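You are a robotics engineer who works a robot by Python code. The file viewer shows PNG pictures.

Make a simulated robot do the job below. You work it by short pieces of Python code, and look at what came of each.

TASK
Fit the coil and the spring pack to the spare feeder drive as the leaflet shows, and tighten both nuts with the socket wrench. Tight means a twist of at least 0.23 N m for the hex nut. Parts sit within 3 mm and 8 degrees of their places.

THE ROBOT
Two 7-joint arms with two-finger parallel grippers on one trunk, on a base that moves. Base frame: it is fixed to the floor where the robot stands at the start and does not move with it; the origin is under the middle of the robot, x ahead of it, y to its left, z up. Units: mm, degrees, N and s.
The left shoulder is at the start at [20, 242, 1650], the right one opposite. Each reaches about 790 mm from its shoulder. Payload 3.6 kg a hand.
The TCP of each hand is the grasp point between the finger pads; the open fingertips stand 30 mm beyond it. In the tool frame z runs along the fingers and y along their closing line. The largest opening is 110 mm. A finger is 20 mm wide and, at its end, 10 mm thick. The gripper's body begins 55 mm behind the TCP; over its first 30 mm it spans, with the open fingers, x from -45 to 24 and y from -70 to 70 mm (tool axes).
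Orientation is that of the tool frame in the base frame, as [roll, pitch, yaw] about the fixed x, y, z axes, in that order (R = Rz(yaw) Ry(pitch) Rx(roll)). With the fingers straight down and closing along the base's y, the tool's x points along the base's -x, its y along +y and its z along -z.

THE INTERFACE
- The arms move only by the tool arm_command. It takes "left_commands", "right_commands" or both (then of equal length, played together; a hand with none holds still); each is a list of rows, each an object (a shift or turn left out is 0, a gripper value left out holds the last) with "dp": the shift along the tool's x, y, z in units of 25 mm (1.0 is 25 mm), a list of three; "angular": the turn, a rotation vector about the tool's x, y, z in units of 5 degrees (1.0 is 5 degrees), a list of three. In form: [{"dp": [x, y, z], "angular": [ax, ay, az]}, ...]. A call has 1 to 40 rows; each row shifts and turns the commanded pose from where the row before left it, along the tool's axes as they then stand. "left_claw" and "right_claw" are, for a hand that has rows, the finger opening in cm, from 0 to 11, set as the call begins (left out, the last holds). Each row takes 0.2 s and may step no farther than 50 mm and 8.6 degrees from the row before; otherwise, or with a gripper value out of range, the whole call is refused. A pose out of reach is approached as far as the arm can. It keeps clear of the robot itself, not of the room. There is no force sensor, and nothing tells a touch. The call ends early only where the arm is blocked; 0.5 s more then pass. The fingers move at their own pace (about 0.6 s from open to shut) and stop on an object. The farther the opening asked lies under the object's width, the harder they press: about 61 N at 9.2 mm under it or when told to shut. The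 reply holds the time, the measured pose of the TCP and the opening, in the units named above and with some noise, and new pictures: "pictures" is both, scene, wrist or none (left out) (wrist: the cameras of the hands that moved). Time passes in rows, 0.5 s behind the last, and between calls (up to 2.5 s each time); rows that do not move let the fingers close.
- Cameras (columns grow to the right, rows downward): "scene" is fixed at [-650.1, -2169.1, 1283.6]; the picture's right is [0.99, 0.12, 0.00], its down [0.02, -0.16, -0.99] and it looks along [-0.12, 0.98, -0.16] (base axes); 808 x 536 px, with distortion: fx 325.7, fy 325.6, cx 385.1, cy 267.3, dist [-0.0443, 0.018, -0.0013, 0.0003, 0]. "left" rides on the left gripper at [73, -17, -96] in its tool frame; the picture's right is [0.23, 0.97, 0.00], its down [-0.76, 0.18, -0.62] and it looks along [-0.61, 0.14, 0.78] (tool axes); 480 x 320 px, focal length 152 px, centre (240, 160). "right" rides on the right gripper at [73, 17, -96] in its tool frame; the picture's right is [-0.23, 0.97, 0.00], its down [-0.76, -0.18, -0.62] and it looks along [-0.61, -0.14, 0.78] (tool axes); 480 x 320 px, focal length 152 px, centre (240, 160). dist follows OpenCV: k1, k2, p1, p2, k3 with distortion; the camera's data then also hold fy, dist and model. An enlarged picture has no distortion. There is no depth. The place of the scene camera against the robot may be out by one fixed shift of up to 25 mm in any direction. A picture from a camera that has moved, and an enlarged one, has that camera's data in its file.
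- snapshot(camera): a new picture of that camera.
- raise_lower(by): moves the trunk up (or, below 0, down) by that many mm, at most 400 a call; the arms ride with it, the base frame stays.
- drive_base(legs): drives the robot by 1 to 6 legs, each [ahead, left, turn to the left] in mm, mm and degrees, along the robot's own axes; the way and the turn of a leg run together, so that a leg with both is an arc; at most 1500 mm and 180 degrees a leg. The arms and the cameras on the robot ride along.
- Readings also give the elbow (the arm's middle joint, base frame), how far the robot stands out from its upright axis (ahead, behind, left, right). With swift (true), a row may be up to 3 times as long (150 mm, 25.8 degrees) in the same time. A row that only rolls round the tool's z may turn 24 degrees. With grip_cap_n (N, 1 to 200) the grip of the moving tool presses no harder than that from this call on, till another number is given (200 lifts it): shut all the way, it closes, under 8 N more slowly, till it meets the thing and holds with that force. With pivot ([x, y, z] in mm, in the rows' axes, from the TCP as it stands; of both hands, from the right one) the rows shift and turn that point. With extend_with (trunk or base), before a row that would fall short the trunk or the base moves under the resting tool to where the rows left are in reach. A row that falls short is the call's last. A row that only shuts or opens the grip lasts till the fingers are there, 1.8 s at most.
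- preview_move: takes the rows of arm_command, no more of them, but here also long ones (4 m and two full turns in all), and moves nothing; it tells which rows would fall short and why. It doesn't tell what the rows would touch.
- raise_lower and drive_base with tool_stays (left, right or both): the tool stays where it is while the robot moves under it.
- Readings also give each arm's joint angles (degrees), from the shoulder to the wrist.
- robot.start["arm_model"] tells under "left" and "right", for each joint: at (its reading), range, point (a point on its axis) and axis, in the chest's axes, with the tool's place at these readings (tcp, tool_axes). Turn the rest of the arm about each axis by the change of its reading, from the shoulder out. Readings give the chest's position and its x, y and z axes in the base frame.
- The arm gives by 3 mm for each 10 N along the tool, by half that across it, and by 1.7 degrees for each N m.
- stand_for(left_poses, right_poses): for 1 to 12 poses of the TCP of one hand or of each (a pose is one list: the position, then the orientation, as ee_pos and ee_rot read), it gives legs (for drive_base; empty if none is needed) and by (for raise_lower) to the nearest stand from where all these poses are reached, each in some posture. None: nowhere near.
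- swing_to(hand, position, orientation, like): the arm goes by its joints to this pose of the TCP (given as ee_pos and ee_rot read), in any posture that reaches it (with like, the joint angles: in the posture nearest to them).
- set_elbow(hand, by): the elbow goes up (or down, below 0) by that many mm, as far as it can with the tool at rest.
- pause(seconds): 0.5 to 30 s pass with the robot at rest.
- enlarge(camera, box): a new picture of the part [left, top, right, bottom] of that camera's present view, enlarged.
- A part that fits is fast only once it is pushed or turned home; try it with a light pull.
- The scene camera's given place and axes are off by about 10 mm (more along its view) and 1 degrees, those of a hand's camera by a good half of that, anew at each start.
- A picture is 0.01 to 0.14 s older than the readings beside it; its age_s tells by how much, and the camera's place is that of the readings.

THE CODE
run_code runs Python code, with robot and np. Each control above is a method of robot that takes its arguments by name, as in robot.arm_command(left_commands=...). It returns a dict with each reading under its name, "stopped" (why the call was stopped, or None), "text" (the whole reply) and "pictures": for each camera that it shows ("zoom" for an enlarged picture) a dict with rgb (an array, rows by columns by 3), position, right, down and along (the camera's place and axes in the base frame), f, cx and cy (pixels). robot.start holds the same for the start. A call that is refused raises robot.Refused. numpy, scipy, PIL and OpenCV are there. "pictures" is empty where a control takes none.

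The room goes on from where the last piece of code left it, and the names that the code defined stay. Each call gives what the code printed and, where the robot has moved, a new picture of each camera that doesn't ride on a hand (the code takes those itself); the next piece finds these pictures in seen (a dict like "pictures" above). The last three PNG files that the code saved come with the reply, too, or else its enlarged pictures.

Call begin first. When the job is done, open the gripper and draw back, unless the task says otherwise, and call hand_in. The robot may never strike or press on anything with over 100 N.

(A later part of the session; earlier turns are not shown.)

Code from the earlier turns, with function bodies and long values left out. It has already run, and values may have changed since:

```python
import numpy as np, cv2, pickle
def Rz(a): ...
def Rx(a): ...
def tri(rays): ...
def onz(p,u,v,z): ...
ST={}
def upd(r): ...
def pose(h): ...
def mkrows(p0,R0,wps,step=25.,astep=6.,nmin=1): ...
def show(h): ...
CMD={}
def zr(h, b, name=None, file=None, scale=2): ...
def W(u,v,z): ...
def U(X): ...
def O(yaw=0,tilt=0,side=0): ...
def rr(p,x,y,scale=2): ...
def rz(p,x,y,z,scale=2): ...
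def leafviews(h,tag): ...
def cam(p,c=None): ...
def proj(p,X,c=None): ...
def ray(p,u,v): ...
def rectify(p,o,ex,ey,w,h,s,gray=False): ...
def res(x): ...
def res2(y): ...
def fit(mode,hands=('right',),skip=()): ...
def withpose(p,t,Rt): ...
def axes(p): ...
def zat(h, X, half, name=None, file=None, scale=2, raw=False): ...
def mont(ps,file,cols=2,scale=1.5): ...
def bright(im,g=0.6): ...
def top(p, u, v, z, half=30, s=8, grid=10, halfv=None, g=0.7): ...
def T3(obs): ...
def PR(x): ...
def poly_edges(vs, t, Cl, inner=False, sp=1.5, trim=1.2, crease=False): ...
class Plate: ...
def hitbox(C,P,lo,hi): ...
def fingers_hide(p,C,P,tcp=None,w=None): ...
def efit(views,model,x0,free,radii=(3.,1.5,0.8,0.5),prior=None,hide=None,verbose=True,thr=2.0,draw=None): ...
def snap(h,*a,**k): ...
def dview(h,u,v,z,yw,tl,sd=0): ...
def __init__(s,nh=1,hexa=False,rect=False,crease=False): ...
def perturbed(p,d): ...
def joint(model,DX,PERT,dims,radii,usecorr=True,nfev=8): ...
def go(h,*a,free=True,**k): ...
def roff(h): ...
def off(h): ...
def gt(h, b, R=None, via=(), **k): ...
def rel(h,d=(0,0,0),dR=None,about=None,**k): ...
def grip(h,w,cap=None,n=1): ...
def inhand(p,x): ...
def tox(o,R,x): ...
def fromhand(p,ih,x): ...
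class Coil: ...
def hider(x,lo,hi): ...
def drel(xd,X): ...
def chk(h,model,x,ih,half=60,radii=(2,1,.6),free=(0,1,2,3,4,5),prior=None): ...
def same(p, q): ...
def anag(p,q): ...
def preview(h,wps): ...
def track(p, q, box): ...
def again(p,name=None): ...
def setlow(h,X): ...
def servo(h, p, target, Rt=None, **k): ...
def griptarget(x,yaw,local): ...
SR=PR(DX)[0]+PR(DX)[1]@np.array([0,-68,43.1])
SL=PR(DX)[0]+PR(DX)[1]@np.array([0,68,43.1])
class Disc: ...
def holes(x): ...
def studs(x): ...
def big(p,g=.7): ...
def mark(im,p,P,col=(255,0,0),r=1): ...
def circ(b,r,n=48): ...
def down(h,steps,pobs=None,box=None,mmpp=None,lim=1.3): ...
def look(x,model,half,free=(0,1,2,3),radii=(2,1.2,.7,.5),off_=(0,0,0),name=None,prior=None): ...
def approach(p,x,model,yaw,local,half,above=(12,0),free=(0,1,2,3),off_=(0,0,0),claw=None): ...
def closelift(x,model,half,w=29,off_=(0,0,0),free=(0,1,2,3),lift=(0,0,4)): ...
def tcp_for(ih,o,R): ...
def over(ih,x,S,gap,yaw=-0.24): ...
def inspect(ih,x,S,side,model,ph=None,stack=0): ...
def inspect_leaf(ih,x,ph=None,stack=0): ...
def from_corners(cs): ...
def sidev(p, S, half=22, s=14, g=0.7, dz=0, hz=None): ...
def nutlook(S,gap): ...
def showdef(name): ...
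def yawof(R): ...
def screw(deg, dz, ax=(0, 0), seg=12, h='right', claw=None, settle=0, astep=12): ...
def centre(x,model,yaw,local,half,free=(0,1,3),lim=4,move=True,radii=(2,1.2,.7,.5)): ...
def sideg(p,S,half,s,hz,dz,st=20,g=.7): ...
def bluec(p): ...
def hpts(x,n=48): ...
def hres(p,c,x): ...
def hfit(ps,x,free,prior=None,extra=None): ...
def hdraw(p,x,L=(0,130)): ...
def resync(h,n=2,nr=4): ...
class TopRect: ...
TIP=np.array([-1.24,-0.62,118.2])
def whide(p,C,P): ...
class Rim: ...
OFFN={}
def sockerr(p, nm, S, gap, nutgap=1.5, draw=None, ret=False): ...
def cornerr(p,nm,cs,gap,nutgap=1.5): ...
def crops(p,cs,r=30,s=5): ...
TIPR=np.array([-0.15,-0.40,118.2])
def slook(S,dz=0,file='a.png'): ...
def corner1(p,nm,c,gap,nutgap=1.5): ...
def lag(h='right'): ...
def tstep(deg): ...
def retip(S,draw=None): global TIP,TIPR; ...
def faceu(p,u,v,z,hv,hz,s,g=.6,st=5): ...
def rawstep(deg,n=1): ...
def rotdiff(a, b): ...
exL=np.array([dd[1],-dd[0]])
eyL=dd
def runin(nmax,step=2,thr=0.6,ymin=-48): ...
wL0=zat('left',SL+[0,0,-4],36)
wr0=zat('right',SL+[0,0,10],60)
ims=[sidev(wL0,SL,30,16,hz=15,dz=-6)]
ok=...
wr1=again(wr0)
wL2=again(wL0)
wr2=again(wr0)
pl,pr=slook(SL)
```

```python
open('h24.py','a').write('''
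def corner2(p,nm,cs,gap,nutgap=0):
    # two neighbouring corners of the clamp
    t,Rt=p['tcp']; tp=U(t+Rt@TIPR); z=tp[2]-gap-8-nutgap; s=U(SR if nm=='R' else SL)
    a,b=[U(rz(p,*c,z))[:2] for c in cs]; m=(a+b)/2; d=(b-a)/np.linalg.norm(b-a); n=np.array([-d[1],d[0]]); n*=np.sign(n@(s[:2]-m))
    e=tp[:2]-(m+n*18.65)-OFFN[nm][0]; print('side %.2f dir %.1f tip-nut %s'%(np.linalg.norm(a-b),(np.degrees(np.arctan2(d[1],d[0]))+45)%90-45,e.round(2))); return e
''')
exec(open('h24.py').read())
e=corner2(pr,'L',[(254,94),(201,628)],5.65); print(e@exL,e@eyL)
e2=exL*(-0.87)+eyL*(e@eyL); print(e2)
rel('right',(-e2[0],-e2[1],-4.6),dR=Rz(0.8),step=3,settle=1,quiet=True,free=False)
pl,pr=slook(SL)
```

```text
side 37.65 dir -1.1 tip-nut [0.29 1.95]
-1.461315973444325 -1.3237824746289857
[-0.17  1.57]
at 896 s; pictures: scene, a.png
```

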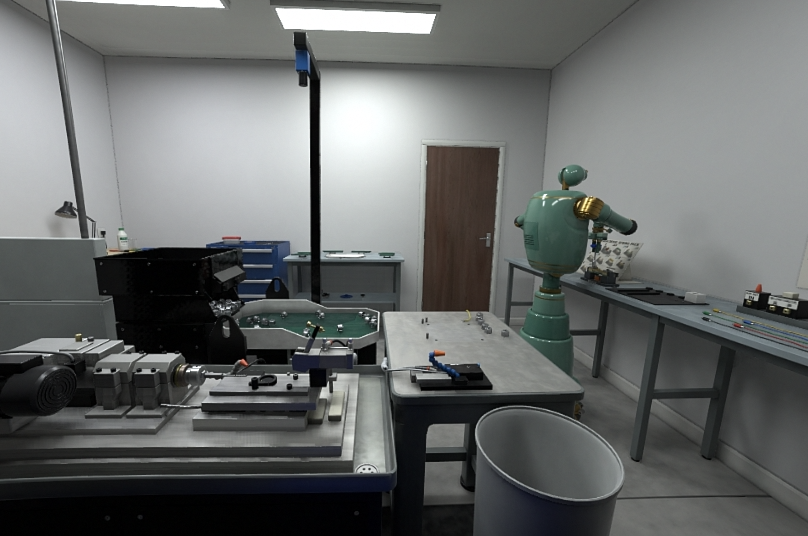

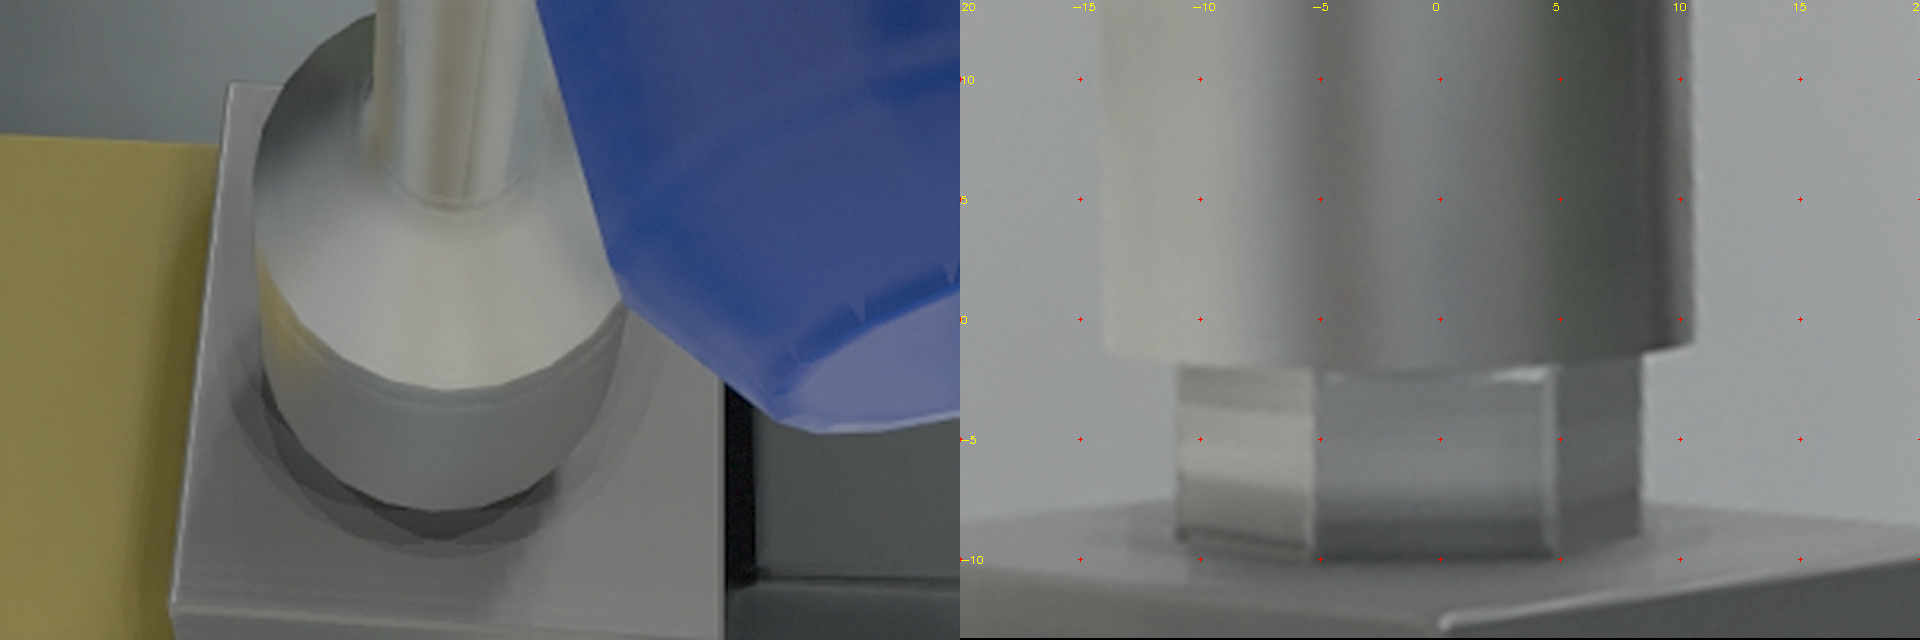

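```python
e=corner2(pr,'L',[(230,84),(171,605)],0.2); print(e@exL,e@eyL)
e2=exL*(-0.4)+eyL*(e@eyL); print(e2)
rel('right',(-e2[0],-e2[1],0.1),step=3,settle=1,quiet=True,free=False)
down('right',[1,1,1])
pl,pr=slook(SL)
```

```text
side 37.02 dir -1.5 tip-nut [0.79 0.6 ]
-0.9957534709145015 0.03942787589546111
[0.33 0.22]
cmd 1.0 read z 1072.2 (lag 1.9) moved 0.67 rot [-179.9, 0.2, 25.7]
cmd 2.0 read z 1072.2 (lag 2.9) moved 0.20 rot [-179.9, 0.3, 25.6]
not following
at 897 s; pictures: scene, a.png
```

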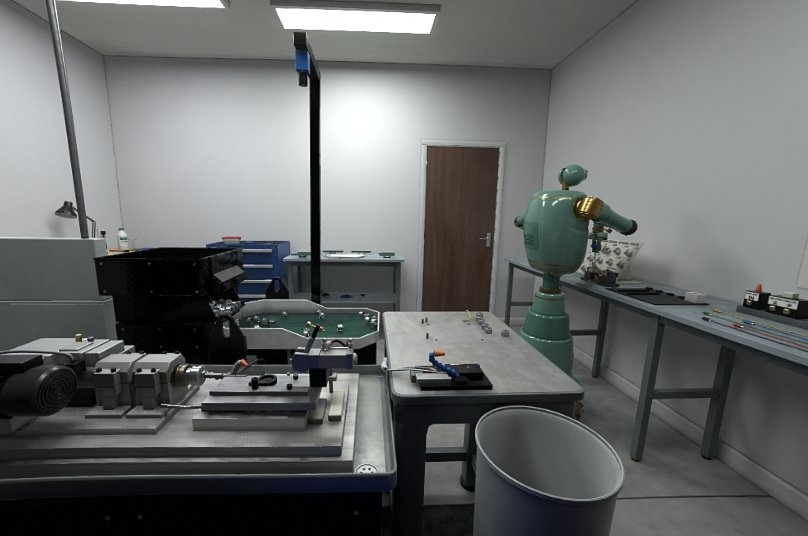

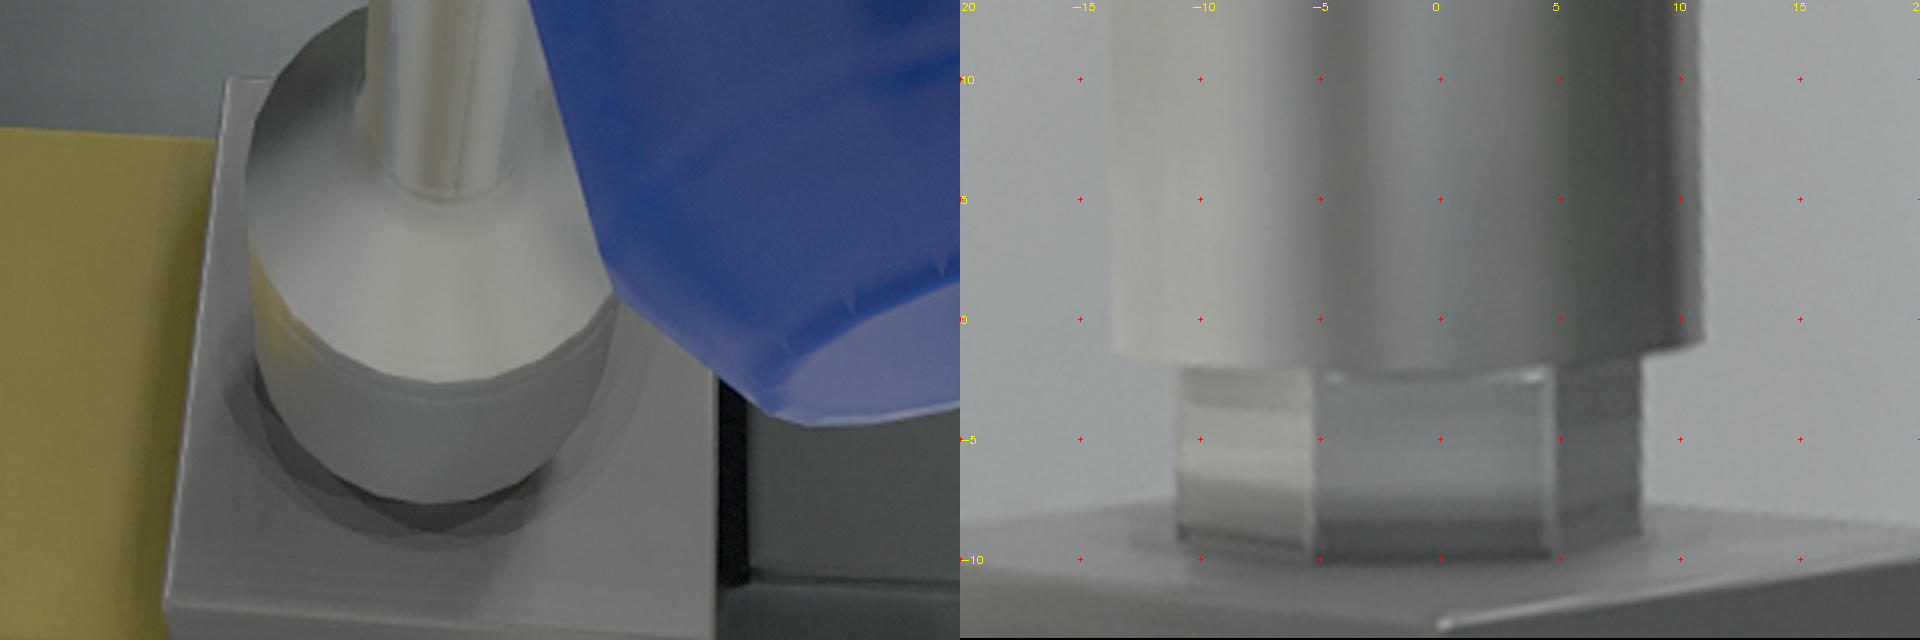

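```python
rel('right',(0,0,2.6),step=2,settle=1,quiet=True,free=False)
d=[]
for p_,cs in ((wr2,[(268,421),(517,581)]),(wr2,[(268,421),(419,188)]),(wr1,[(297,442),(570,552)])):
    t,Rt=p_['tcp']; best=None
    for dx in (-1.5,0,1.5):
      for dy in (-1.5,0,1.5):
        tp=U(t+Rt@(TIPR+[dx,dy,0])); r=efit([p_],Rim(yawof(Rt)),[tp[0],tp[1],tp[2],0,0,0,12.45],(0,1),radii=(1.2,.7,.4),thr=1.0,verbose=False)
        sc=(LASTOBS[0][2]*LASTOBS[0][6]).sum()
        if best is None or sc>best[0]: best=(sc,r)
    r=efit([p_],Rim(yawof(Rt)),best[1],(0,1),radii=(.4,),thr=1.0,draw=d,verbose=False); rim=Rt.T@(W(*r[:3])-t)
    keep=TIPR; TIPR=rim+[0.44,0.13,0]; print(rim.round(2),best[0]); corner2(p_,'L',cs,-6.1); TIPR=keep
retip(SL); pl,pr=slook(SL); mont([d[0],d[2]],'b.png',2,1)
```

```text
[ -1.39   1.46 118.2 ] 37.5058297791236
side 37.24 dir -1.2 tip-nut [-0.22 -0.9 ]
[ -1.39   1.46 118.2 ] 37.5058297791236
side 37.55 dir -1.3 tip-nut [-0.14 -0.82]
[ -2.1   -0.12 118.2 ] 38.658613481956166
side 37.16 dir -0.5 tip-nut [-0.24  0.05]
rim [ -0.51   1.94 118.19] score 51
at 898 s; pictures: scene, a.png, b.png
```

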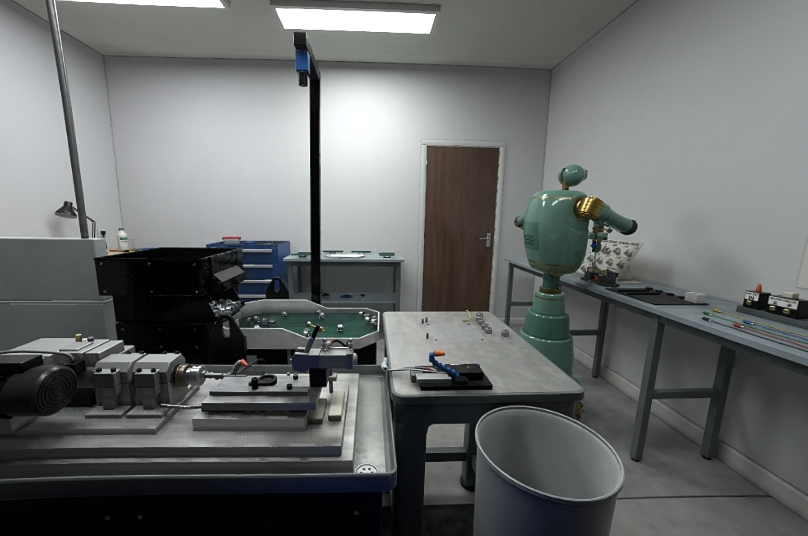

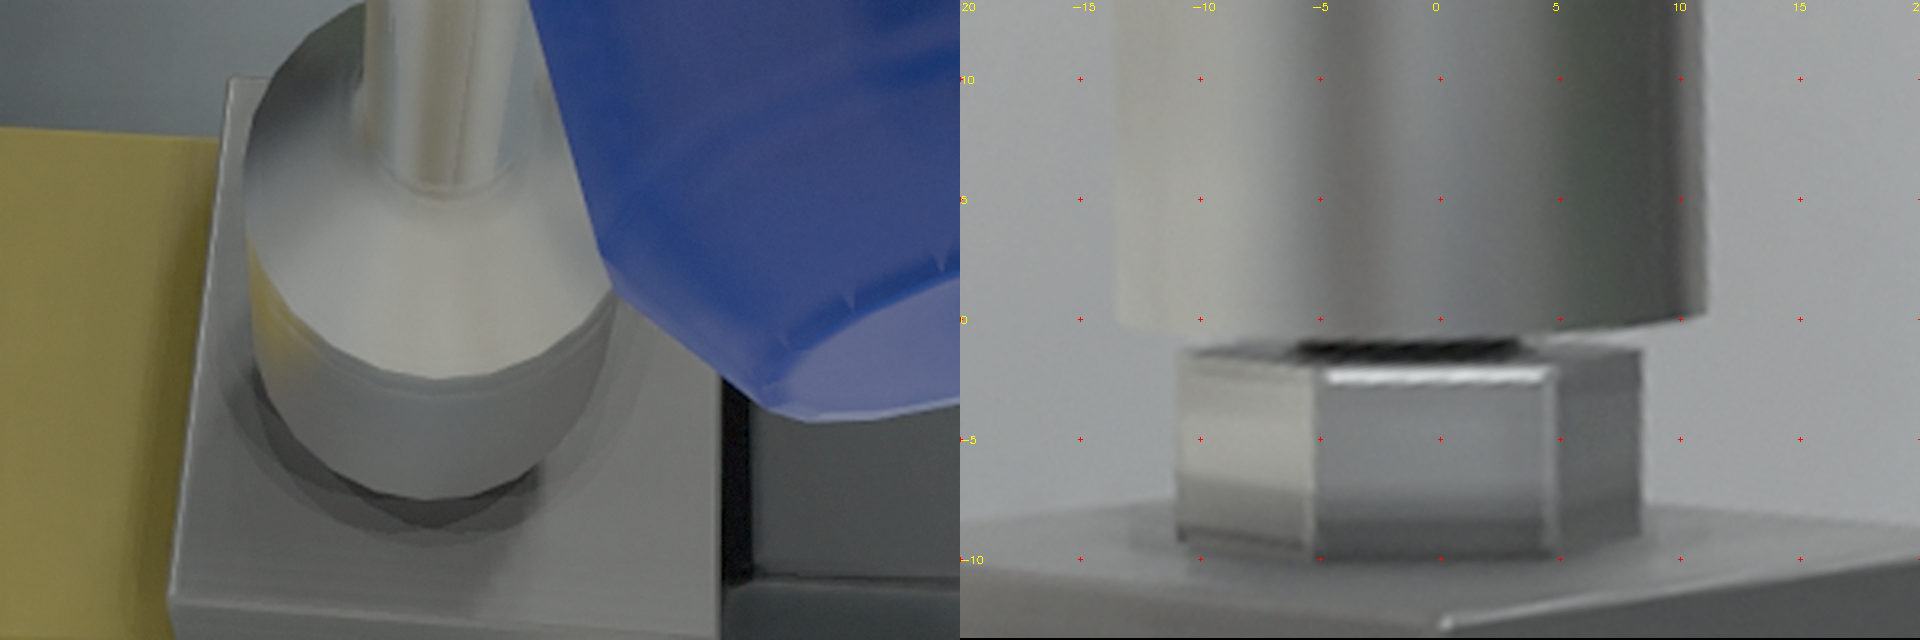

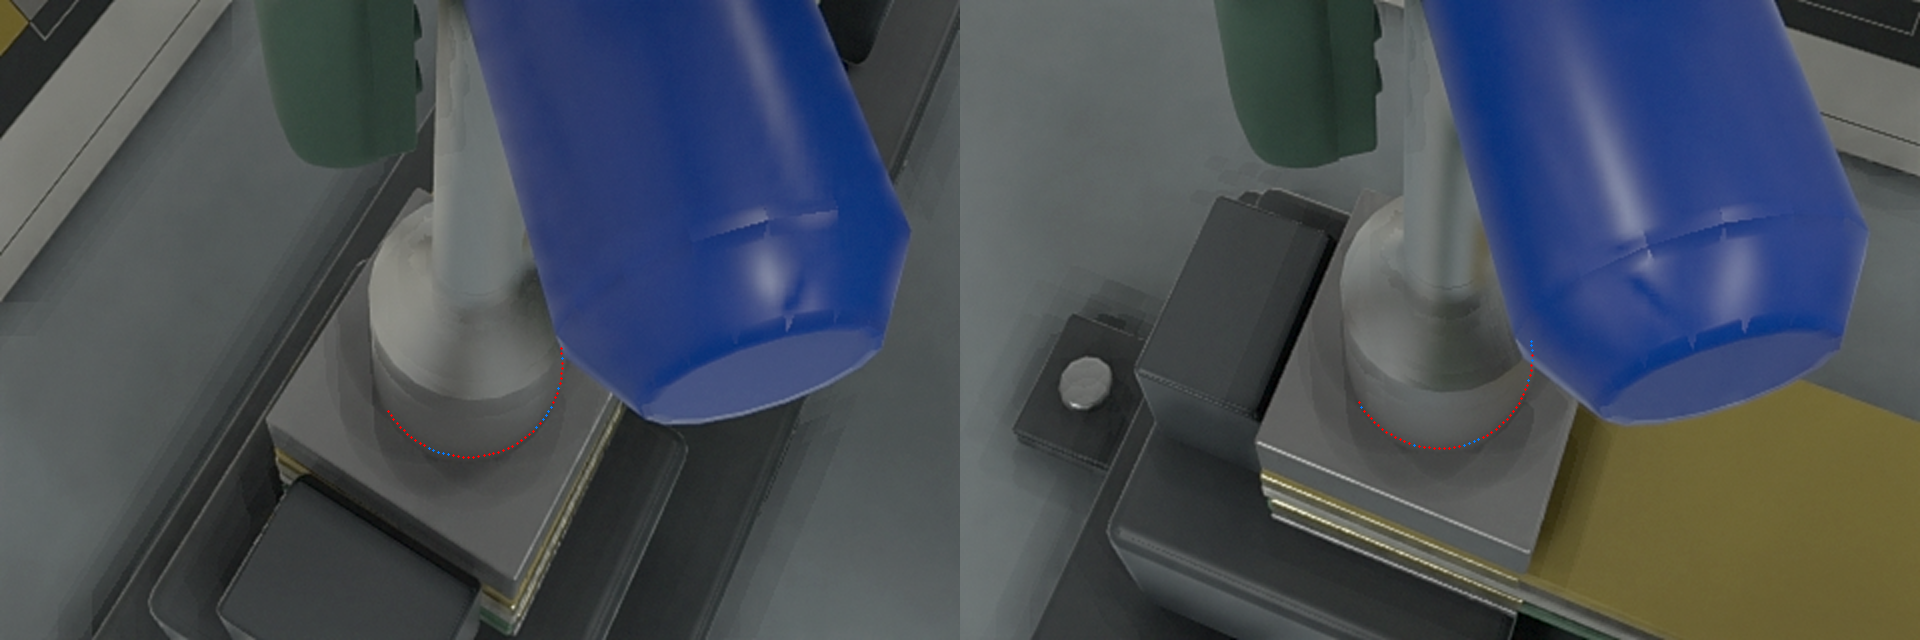

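```python
e=corner2(pr,'L',[(230,76),(169,602)],1.4); lat=U(pose('right')[1][:,1])[:2]
t,Rt=pr['tcp']; tp=U(t+Rt@TIPR); z=tp[2]-9.4
eL=np.mean([U(rz(pr,*c,z))[:2] for c in ((171,590),(178,500))],0); eR=np.mean([U(rz(pr,*c,z))[:2] for c in ((721,590),(721,500))],0)
print(eL,eR,tp,'v offset by both edges',tp[1]-(eL[1]+eR[1])/2-OFFN['L'][0][1], 'width',np.linalg.norm(eL-eR))
e2=np.linalg.solve(np.array([exL,lat]),[0.05,e@lat]); print(lat,e2,e2@eyL)
```

```text
side 37.53 dir -1.4 tip-nut [ 1.49 -2.29]
[504.38  20.39] [502.56  58.21] [491.13  37.38 954.02] v offset by both edges -2.122162344301948 width 37.86828907107995
[ 0.27 -0.96] [ 1.76 -2.21] 2.8256301295293875
at 898 s; pictures: none, as the robot has not moved
```

```python
s_=open('h24.py').read().replace("TIP=np.array([-1.24,-0.62,118.2])","").replace("TIPR=np.array([-0.59,-0.53,118.2])","").replace("TIPR=np.array([-0.15,-0.40,118.2])",""); open('h24.py','w').write(s_)
print(TIP,TIPR)
rel('right',(-e2[0],-e2[1],-0.2),step=3,settle=1,quiet=True,free=False)
pl,pr=slook(SL)
```

```text
[ -1.16   1.85 118.19] [ -0.07   2.07 118.19]
at 898 s; pictures: scene, a.png
```

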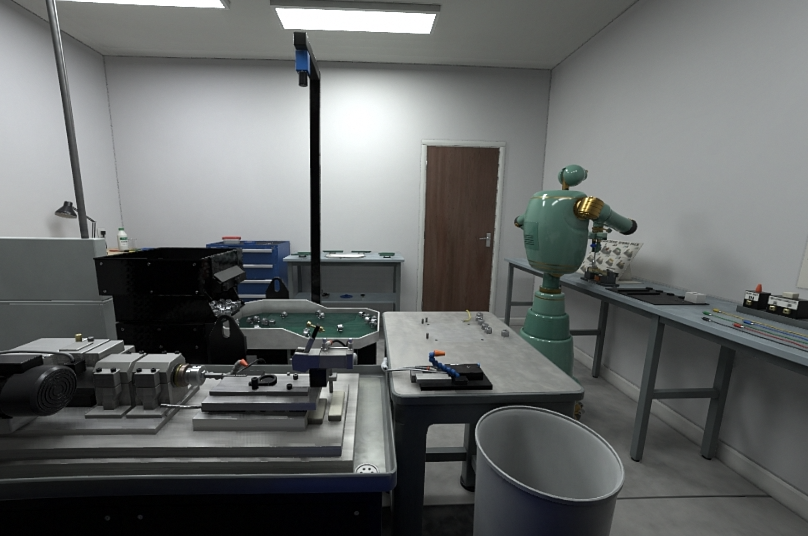

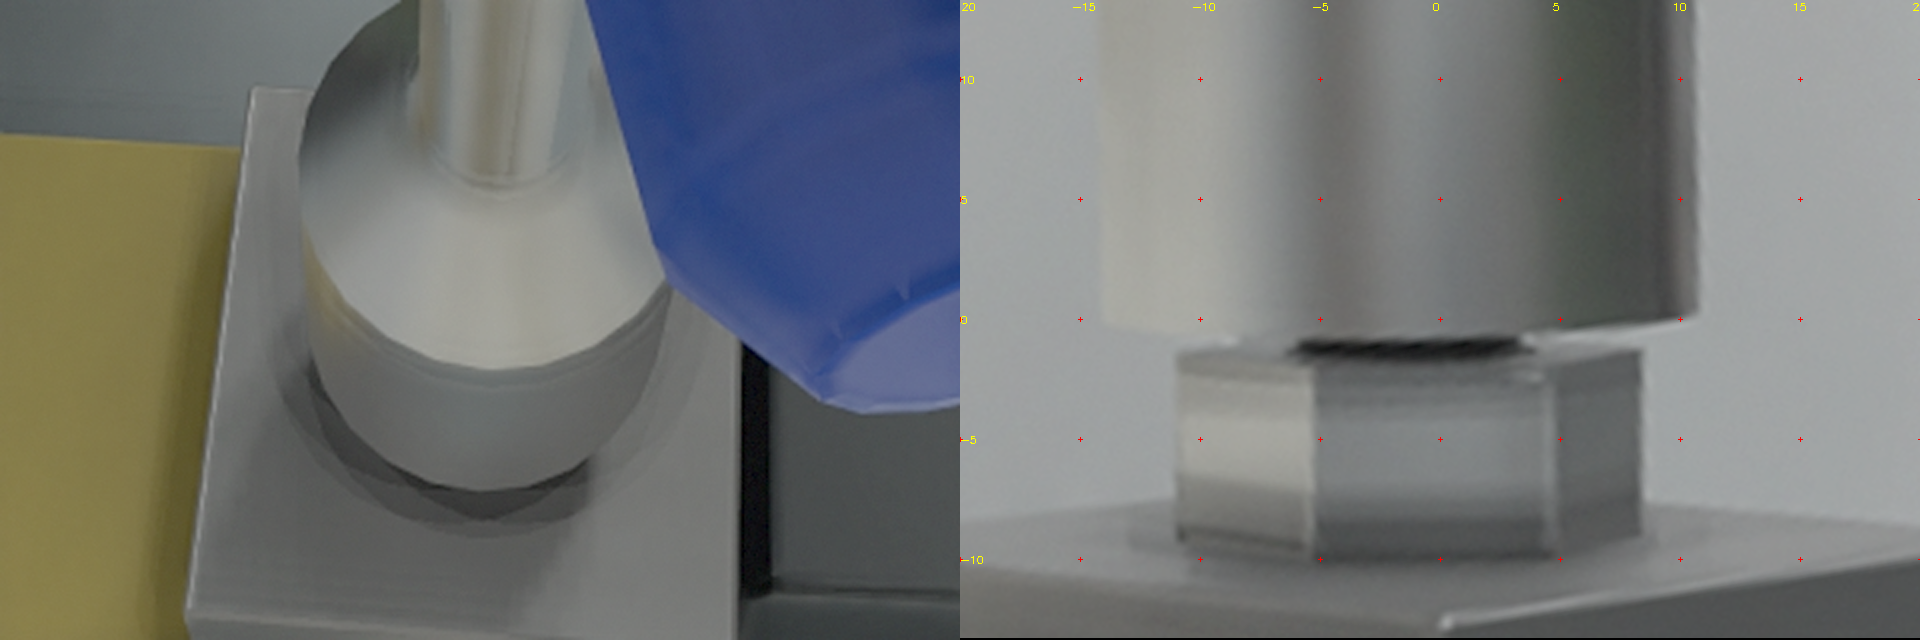

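```python
e=corner2(pr,'L',[(252,87),(186,618)],1.4)
e2=np.linalg.solve(np.array([exL,lat]),[-0.42,e@lat]); print(e2); e2=(e2*2+e)/3 if abs((e-e2)@exL)<0.5 else e2; print(e2)
if np.abs(e2).max()<1:
    rel('right',(-e2[0],-e2[1],-0.8),step=3,settle=1,quiet=True,free=False)
    down('right',[1,1,1])
pl,pr=slook(SL)
```

```text
side 37.58 dir -1.5 tip-nut [-0.19  0.04]
[0.38 0.2 ]
[0.38 0.2 ]
cmd 1.0 read z 1071.2 (lag 1.3) moved 2.32 rot [180.0, 0.2, 25.6]
cmd 2.0 read z 1070.7 (lag 1.8) moved 0.71 rot [180.0, 0.2, 25.6]
cmd 3.0 read z 1071.5 (lag 3.6) moved 0.95 rot [179.9, 0.0, 25.5]
at 900 s; pictures: scene, a.png
```

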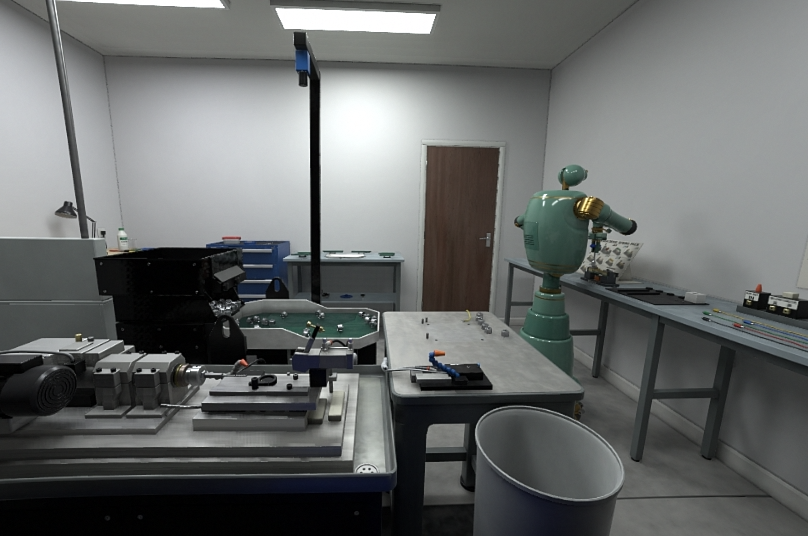

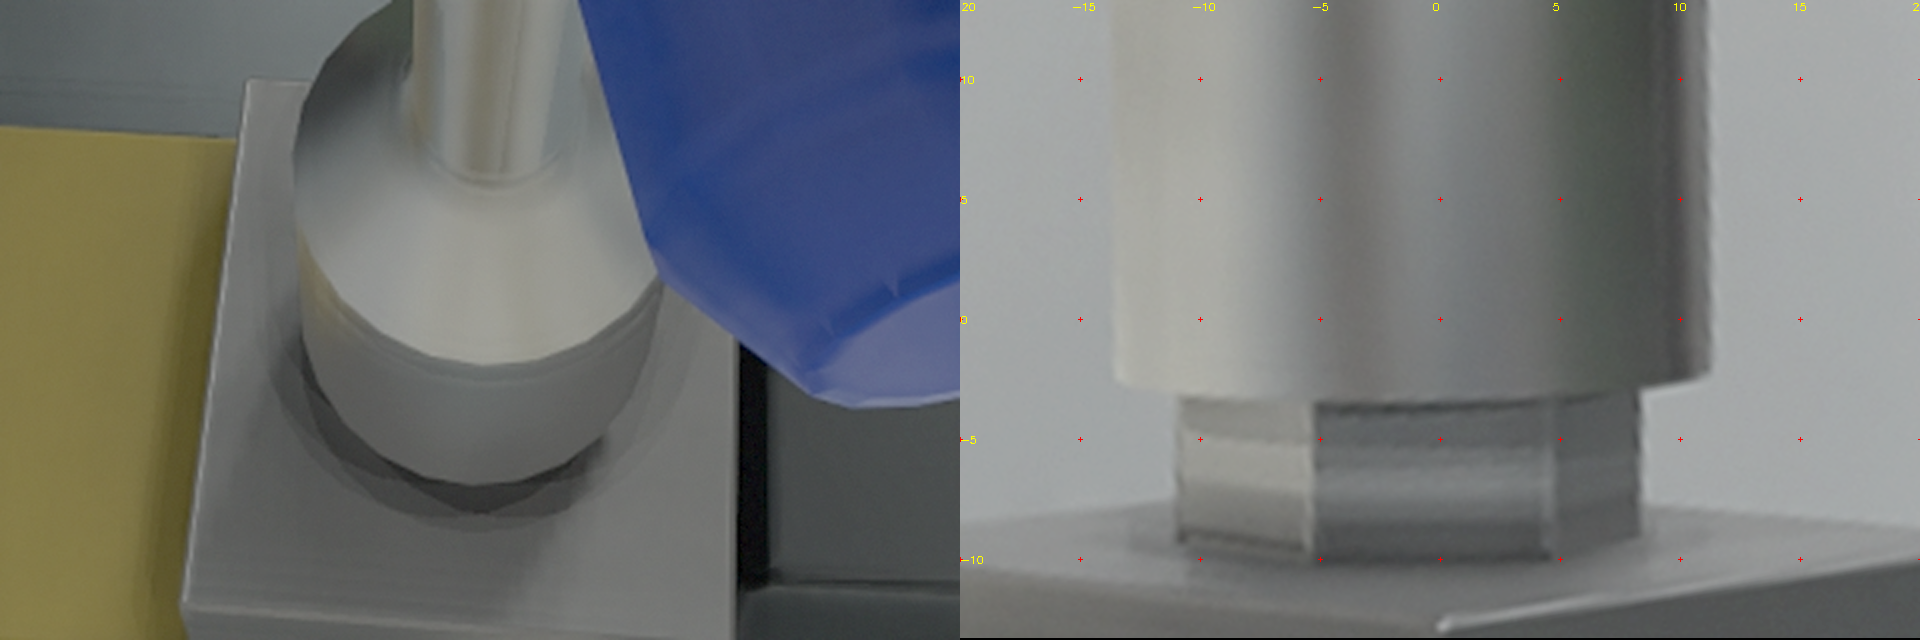

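```python
rel('right',(0.15,0.1,0),dR=Rz(-1.2),settle=1,quiet=True,free=False); print(U(pose('right')[0]),lag())
rel('right',(0,0,-0.5),dR=Rz(1.2),settle=1,quiet=True,free=False); print(U(pose('right')[0]),lag())
down('right',[1,1])
pl,pr=slook(SL)
```

```text
[ 491.12   40.64 1069.3 ] -0.06666641177658063
[ 490.76   40.9  1069.5 ] -0.26675393312929635
cmd 1.0 read z 1068.4 (lag 2.0) moved 1.36 rot [-180.0, 0.1, 25.4]
cmd 2.0 read z 1068.3 (lag 2.9) moved 1.42 rot [179.9, -0.1, 25.4]
at 902 s; pictures: scene, a.png
```

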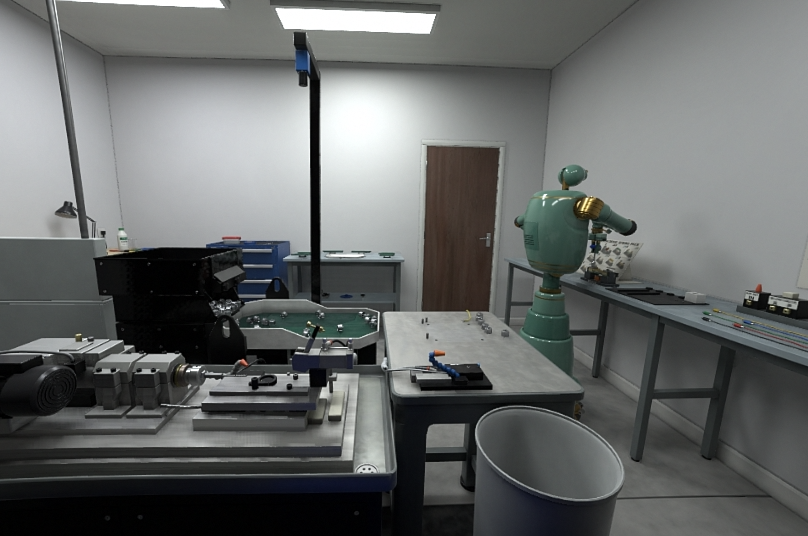

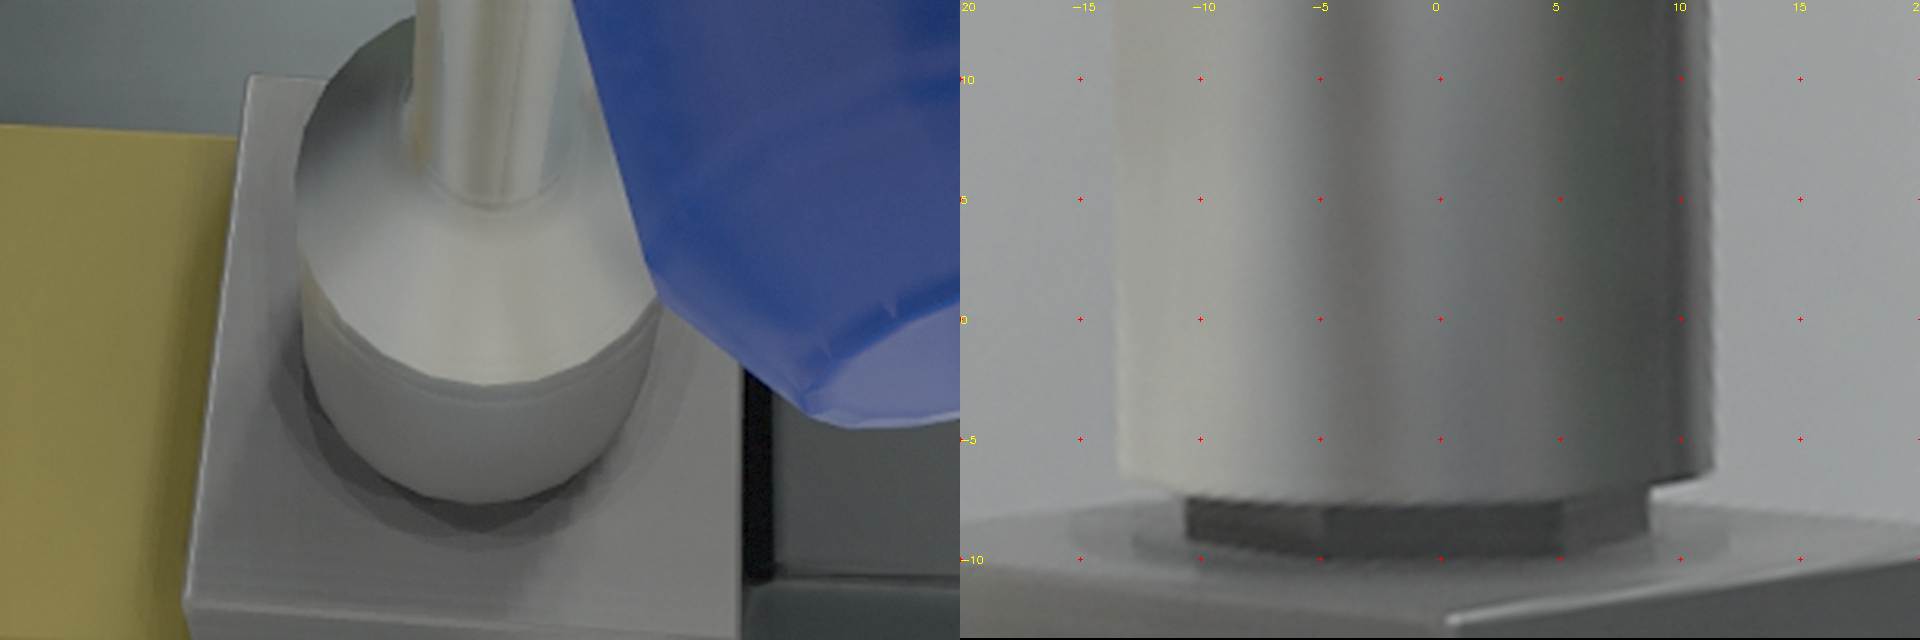

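```python
dv=U(CMD['right'][1]@np.array([-0.6,1.5,0])); rel('right',(dv[0],dv[1],-1.0),step=2,settle=1,quiet=True,free=False)
wL0=zat('left',SL+[0,0,-4],36); wr0=zat('right',SL+[0,0,10],60)
LR=runin(45,step=2,thr=0.55)
wL1=again(wL0); wr1=again(wr0); print(U(pose('right')[0]))
mont([sidev(p,SL,30,16,hz=20,dz=-6) for p in (wL0,wL1)]+[big(wr0,.6),big(wr1,.6)],'a.png',2,1)
```

```text
194:-0.1 192:0.2 190:0.3 188:0.0 186:0.3 184:0.0 182:0.2 180:-0.1 178:0.2 176:-0.2 174:-0.1 172:0.1 170:0.2 168:0.0 166:0.3 164:0.3 162:-0.2 160:0.1 158:0.1 156:0.0 154:-0.2 152:-0.1 150:-0.2 148:0.2 146:0.0 144:0.3 142:0.1 140:-0.1 138:0.3 136:0.3 134:0.0 132:-0.1 130:-0.3 128:-0.3 126:-0.2 124:-0.2 122:-0.1 120:0.1 118:0.1 116:0.0 114:0.1 112:-0.1 110:-0.2 108:0.3 106:0.4 w 17.6 t 924.1
[ 490.52   39.52 1065.2 ]
at 924 s; pictures: scene, a.png
```

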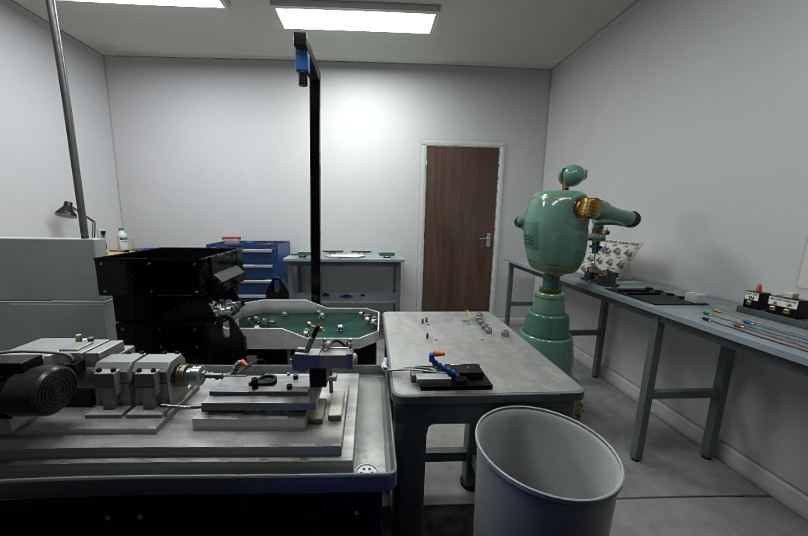

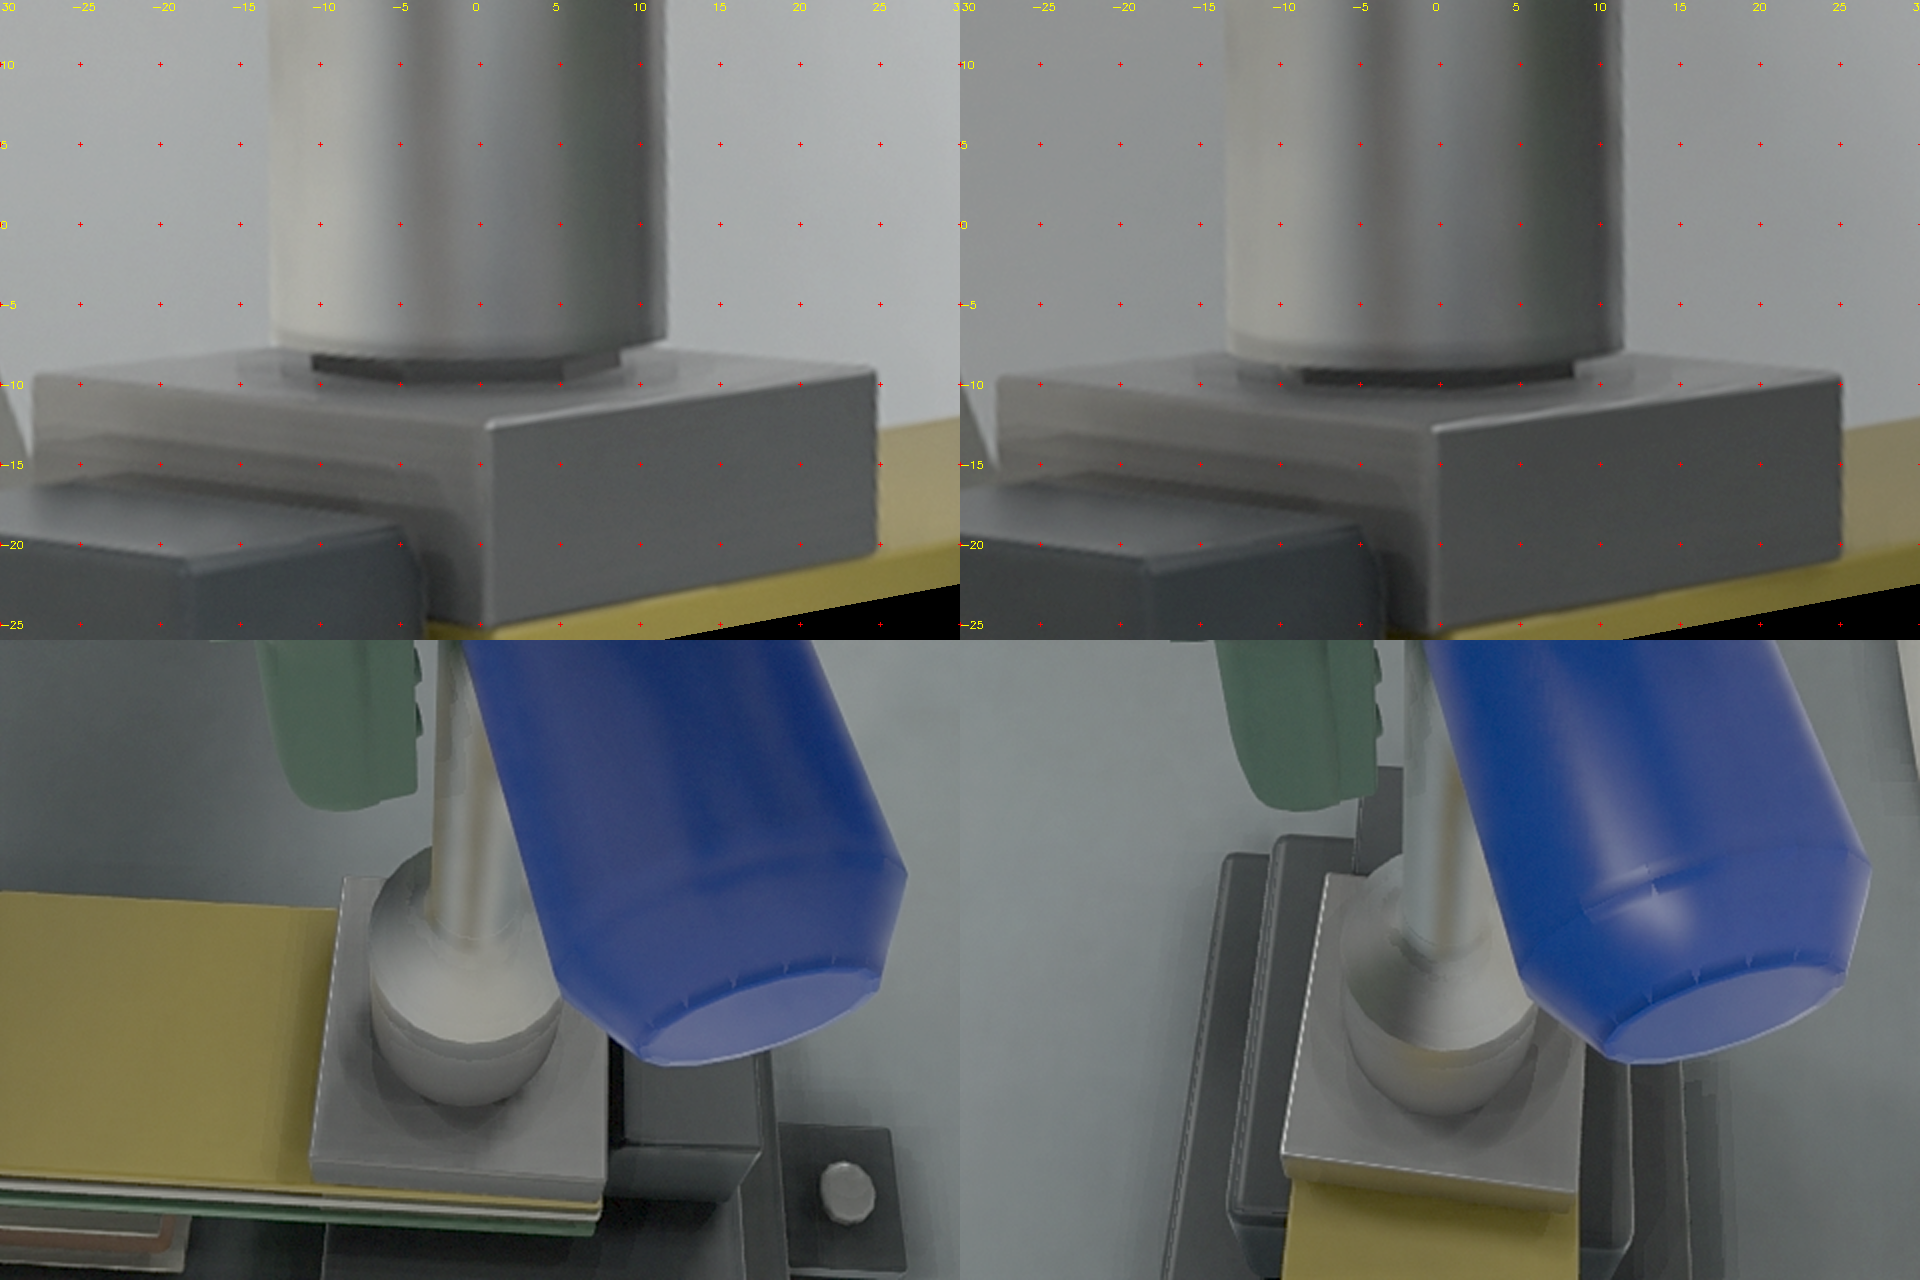

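```python
LR=runin(14,step=1.5,thr=0.75)
wL2=again(wL0); wr2=again(wr0); print(U(pose('right')[0]))
mont([sidev(p,SL,15,32,hz=10,dz=-8) for p in (wL1,wL2)]+[big(wr2,.6),anag(wr1,wr2)],'a.png',2,1)
```

```text
rise
104:0.3 103:0.1 101:0.1 100:0.1 98:-0.1 97:0.0 95:-0.1 94:-0.2 92:-0.1 91:0.1 89:0.1 88:0.3 86:1.2 w 17.8 t 929.8
[ 490.24   38.56 1065.3 ]
at 930 s; pictures: scene, a.png
```

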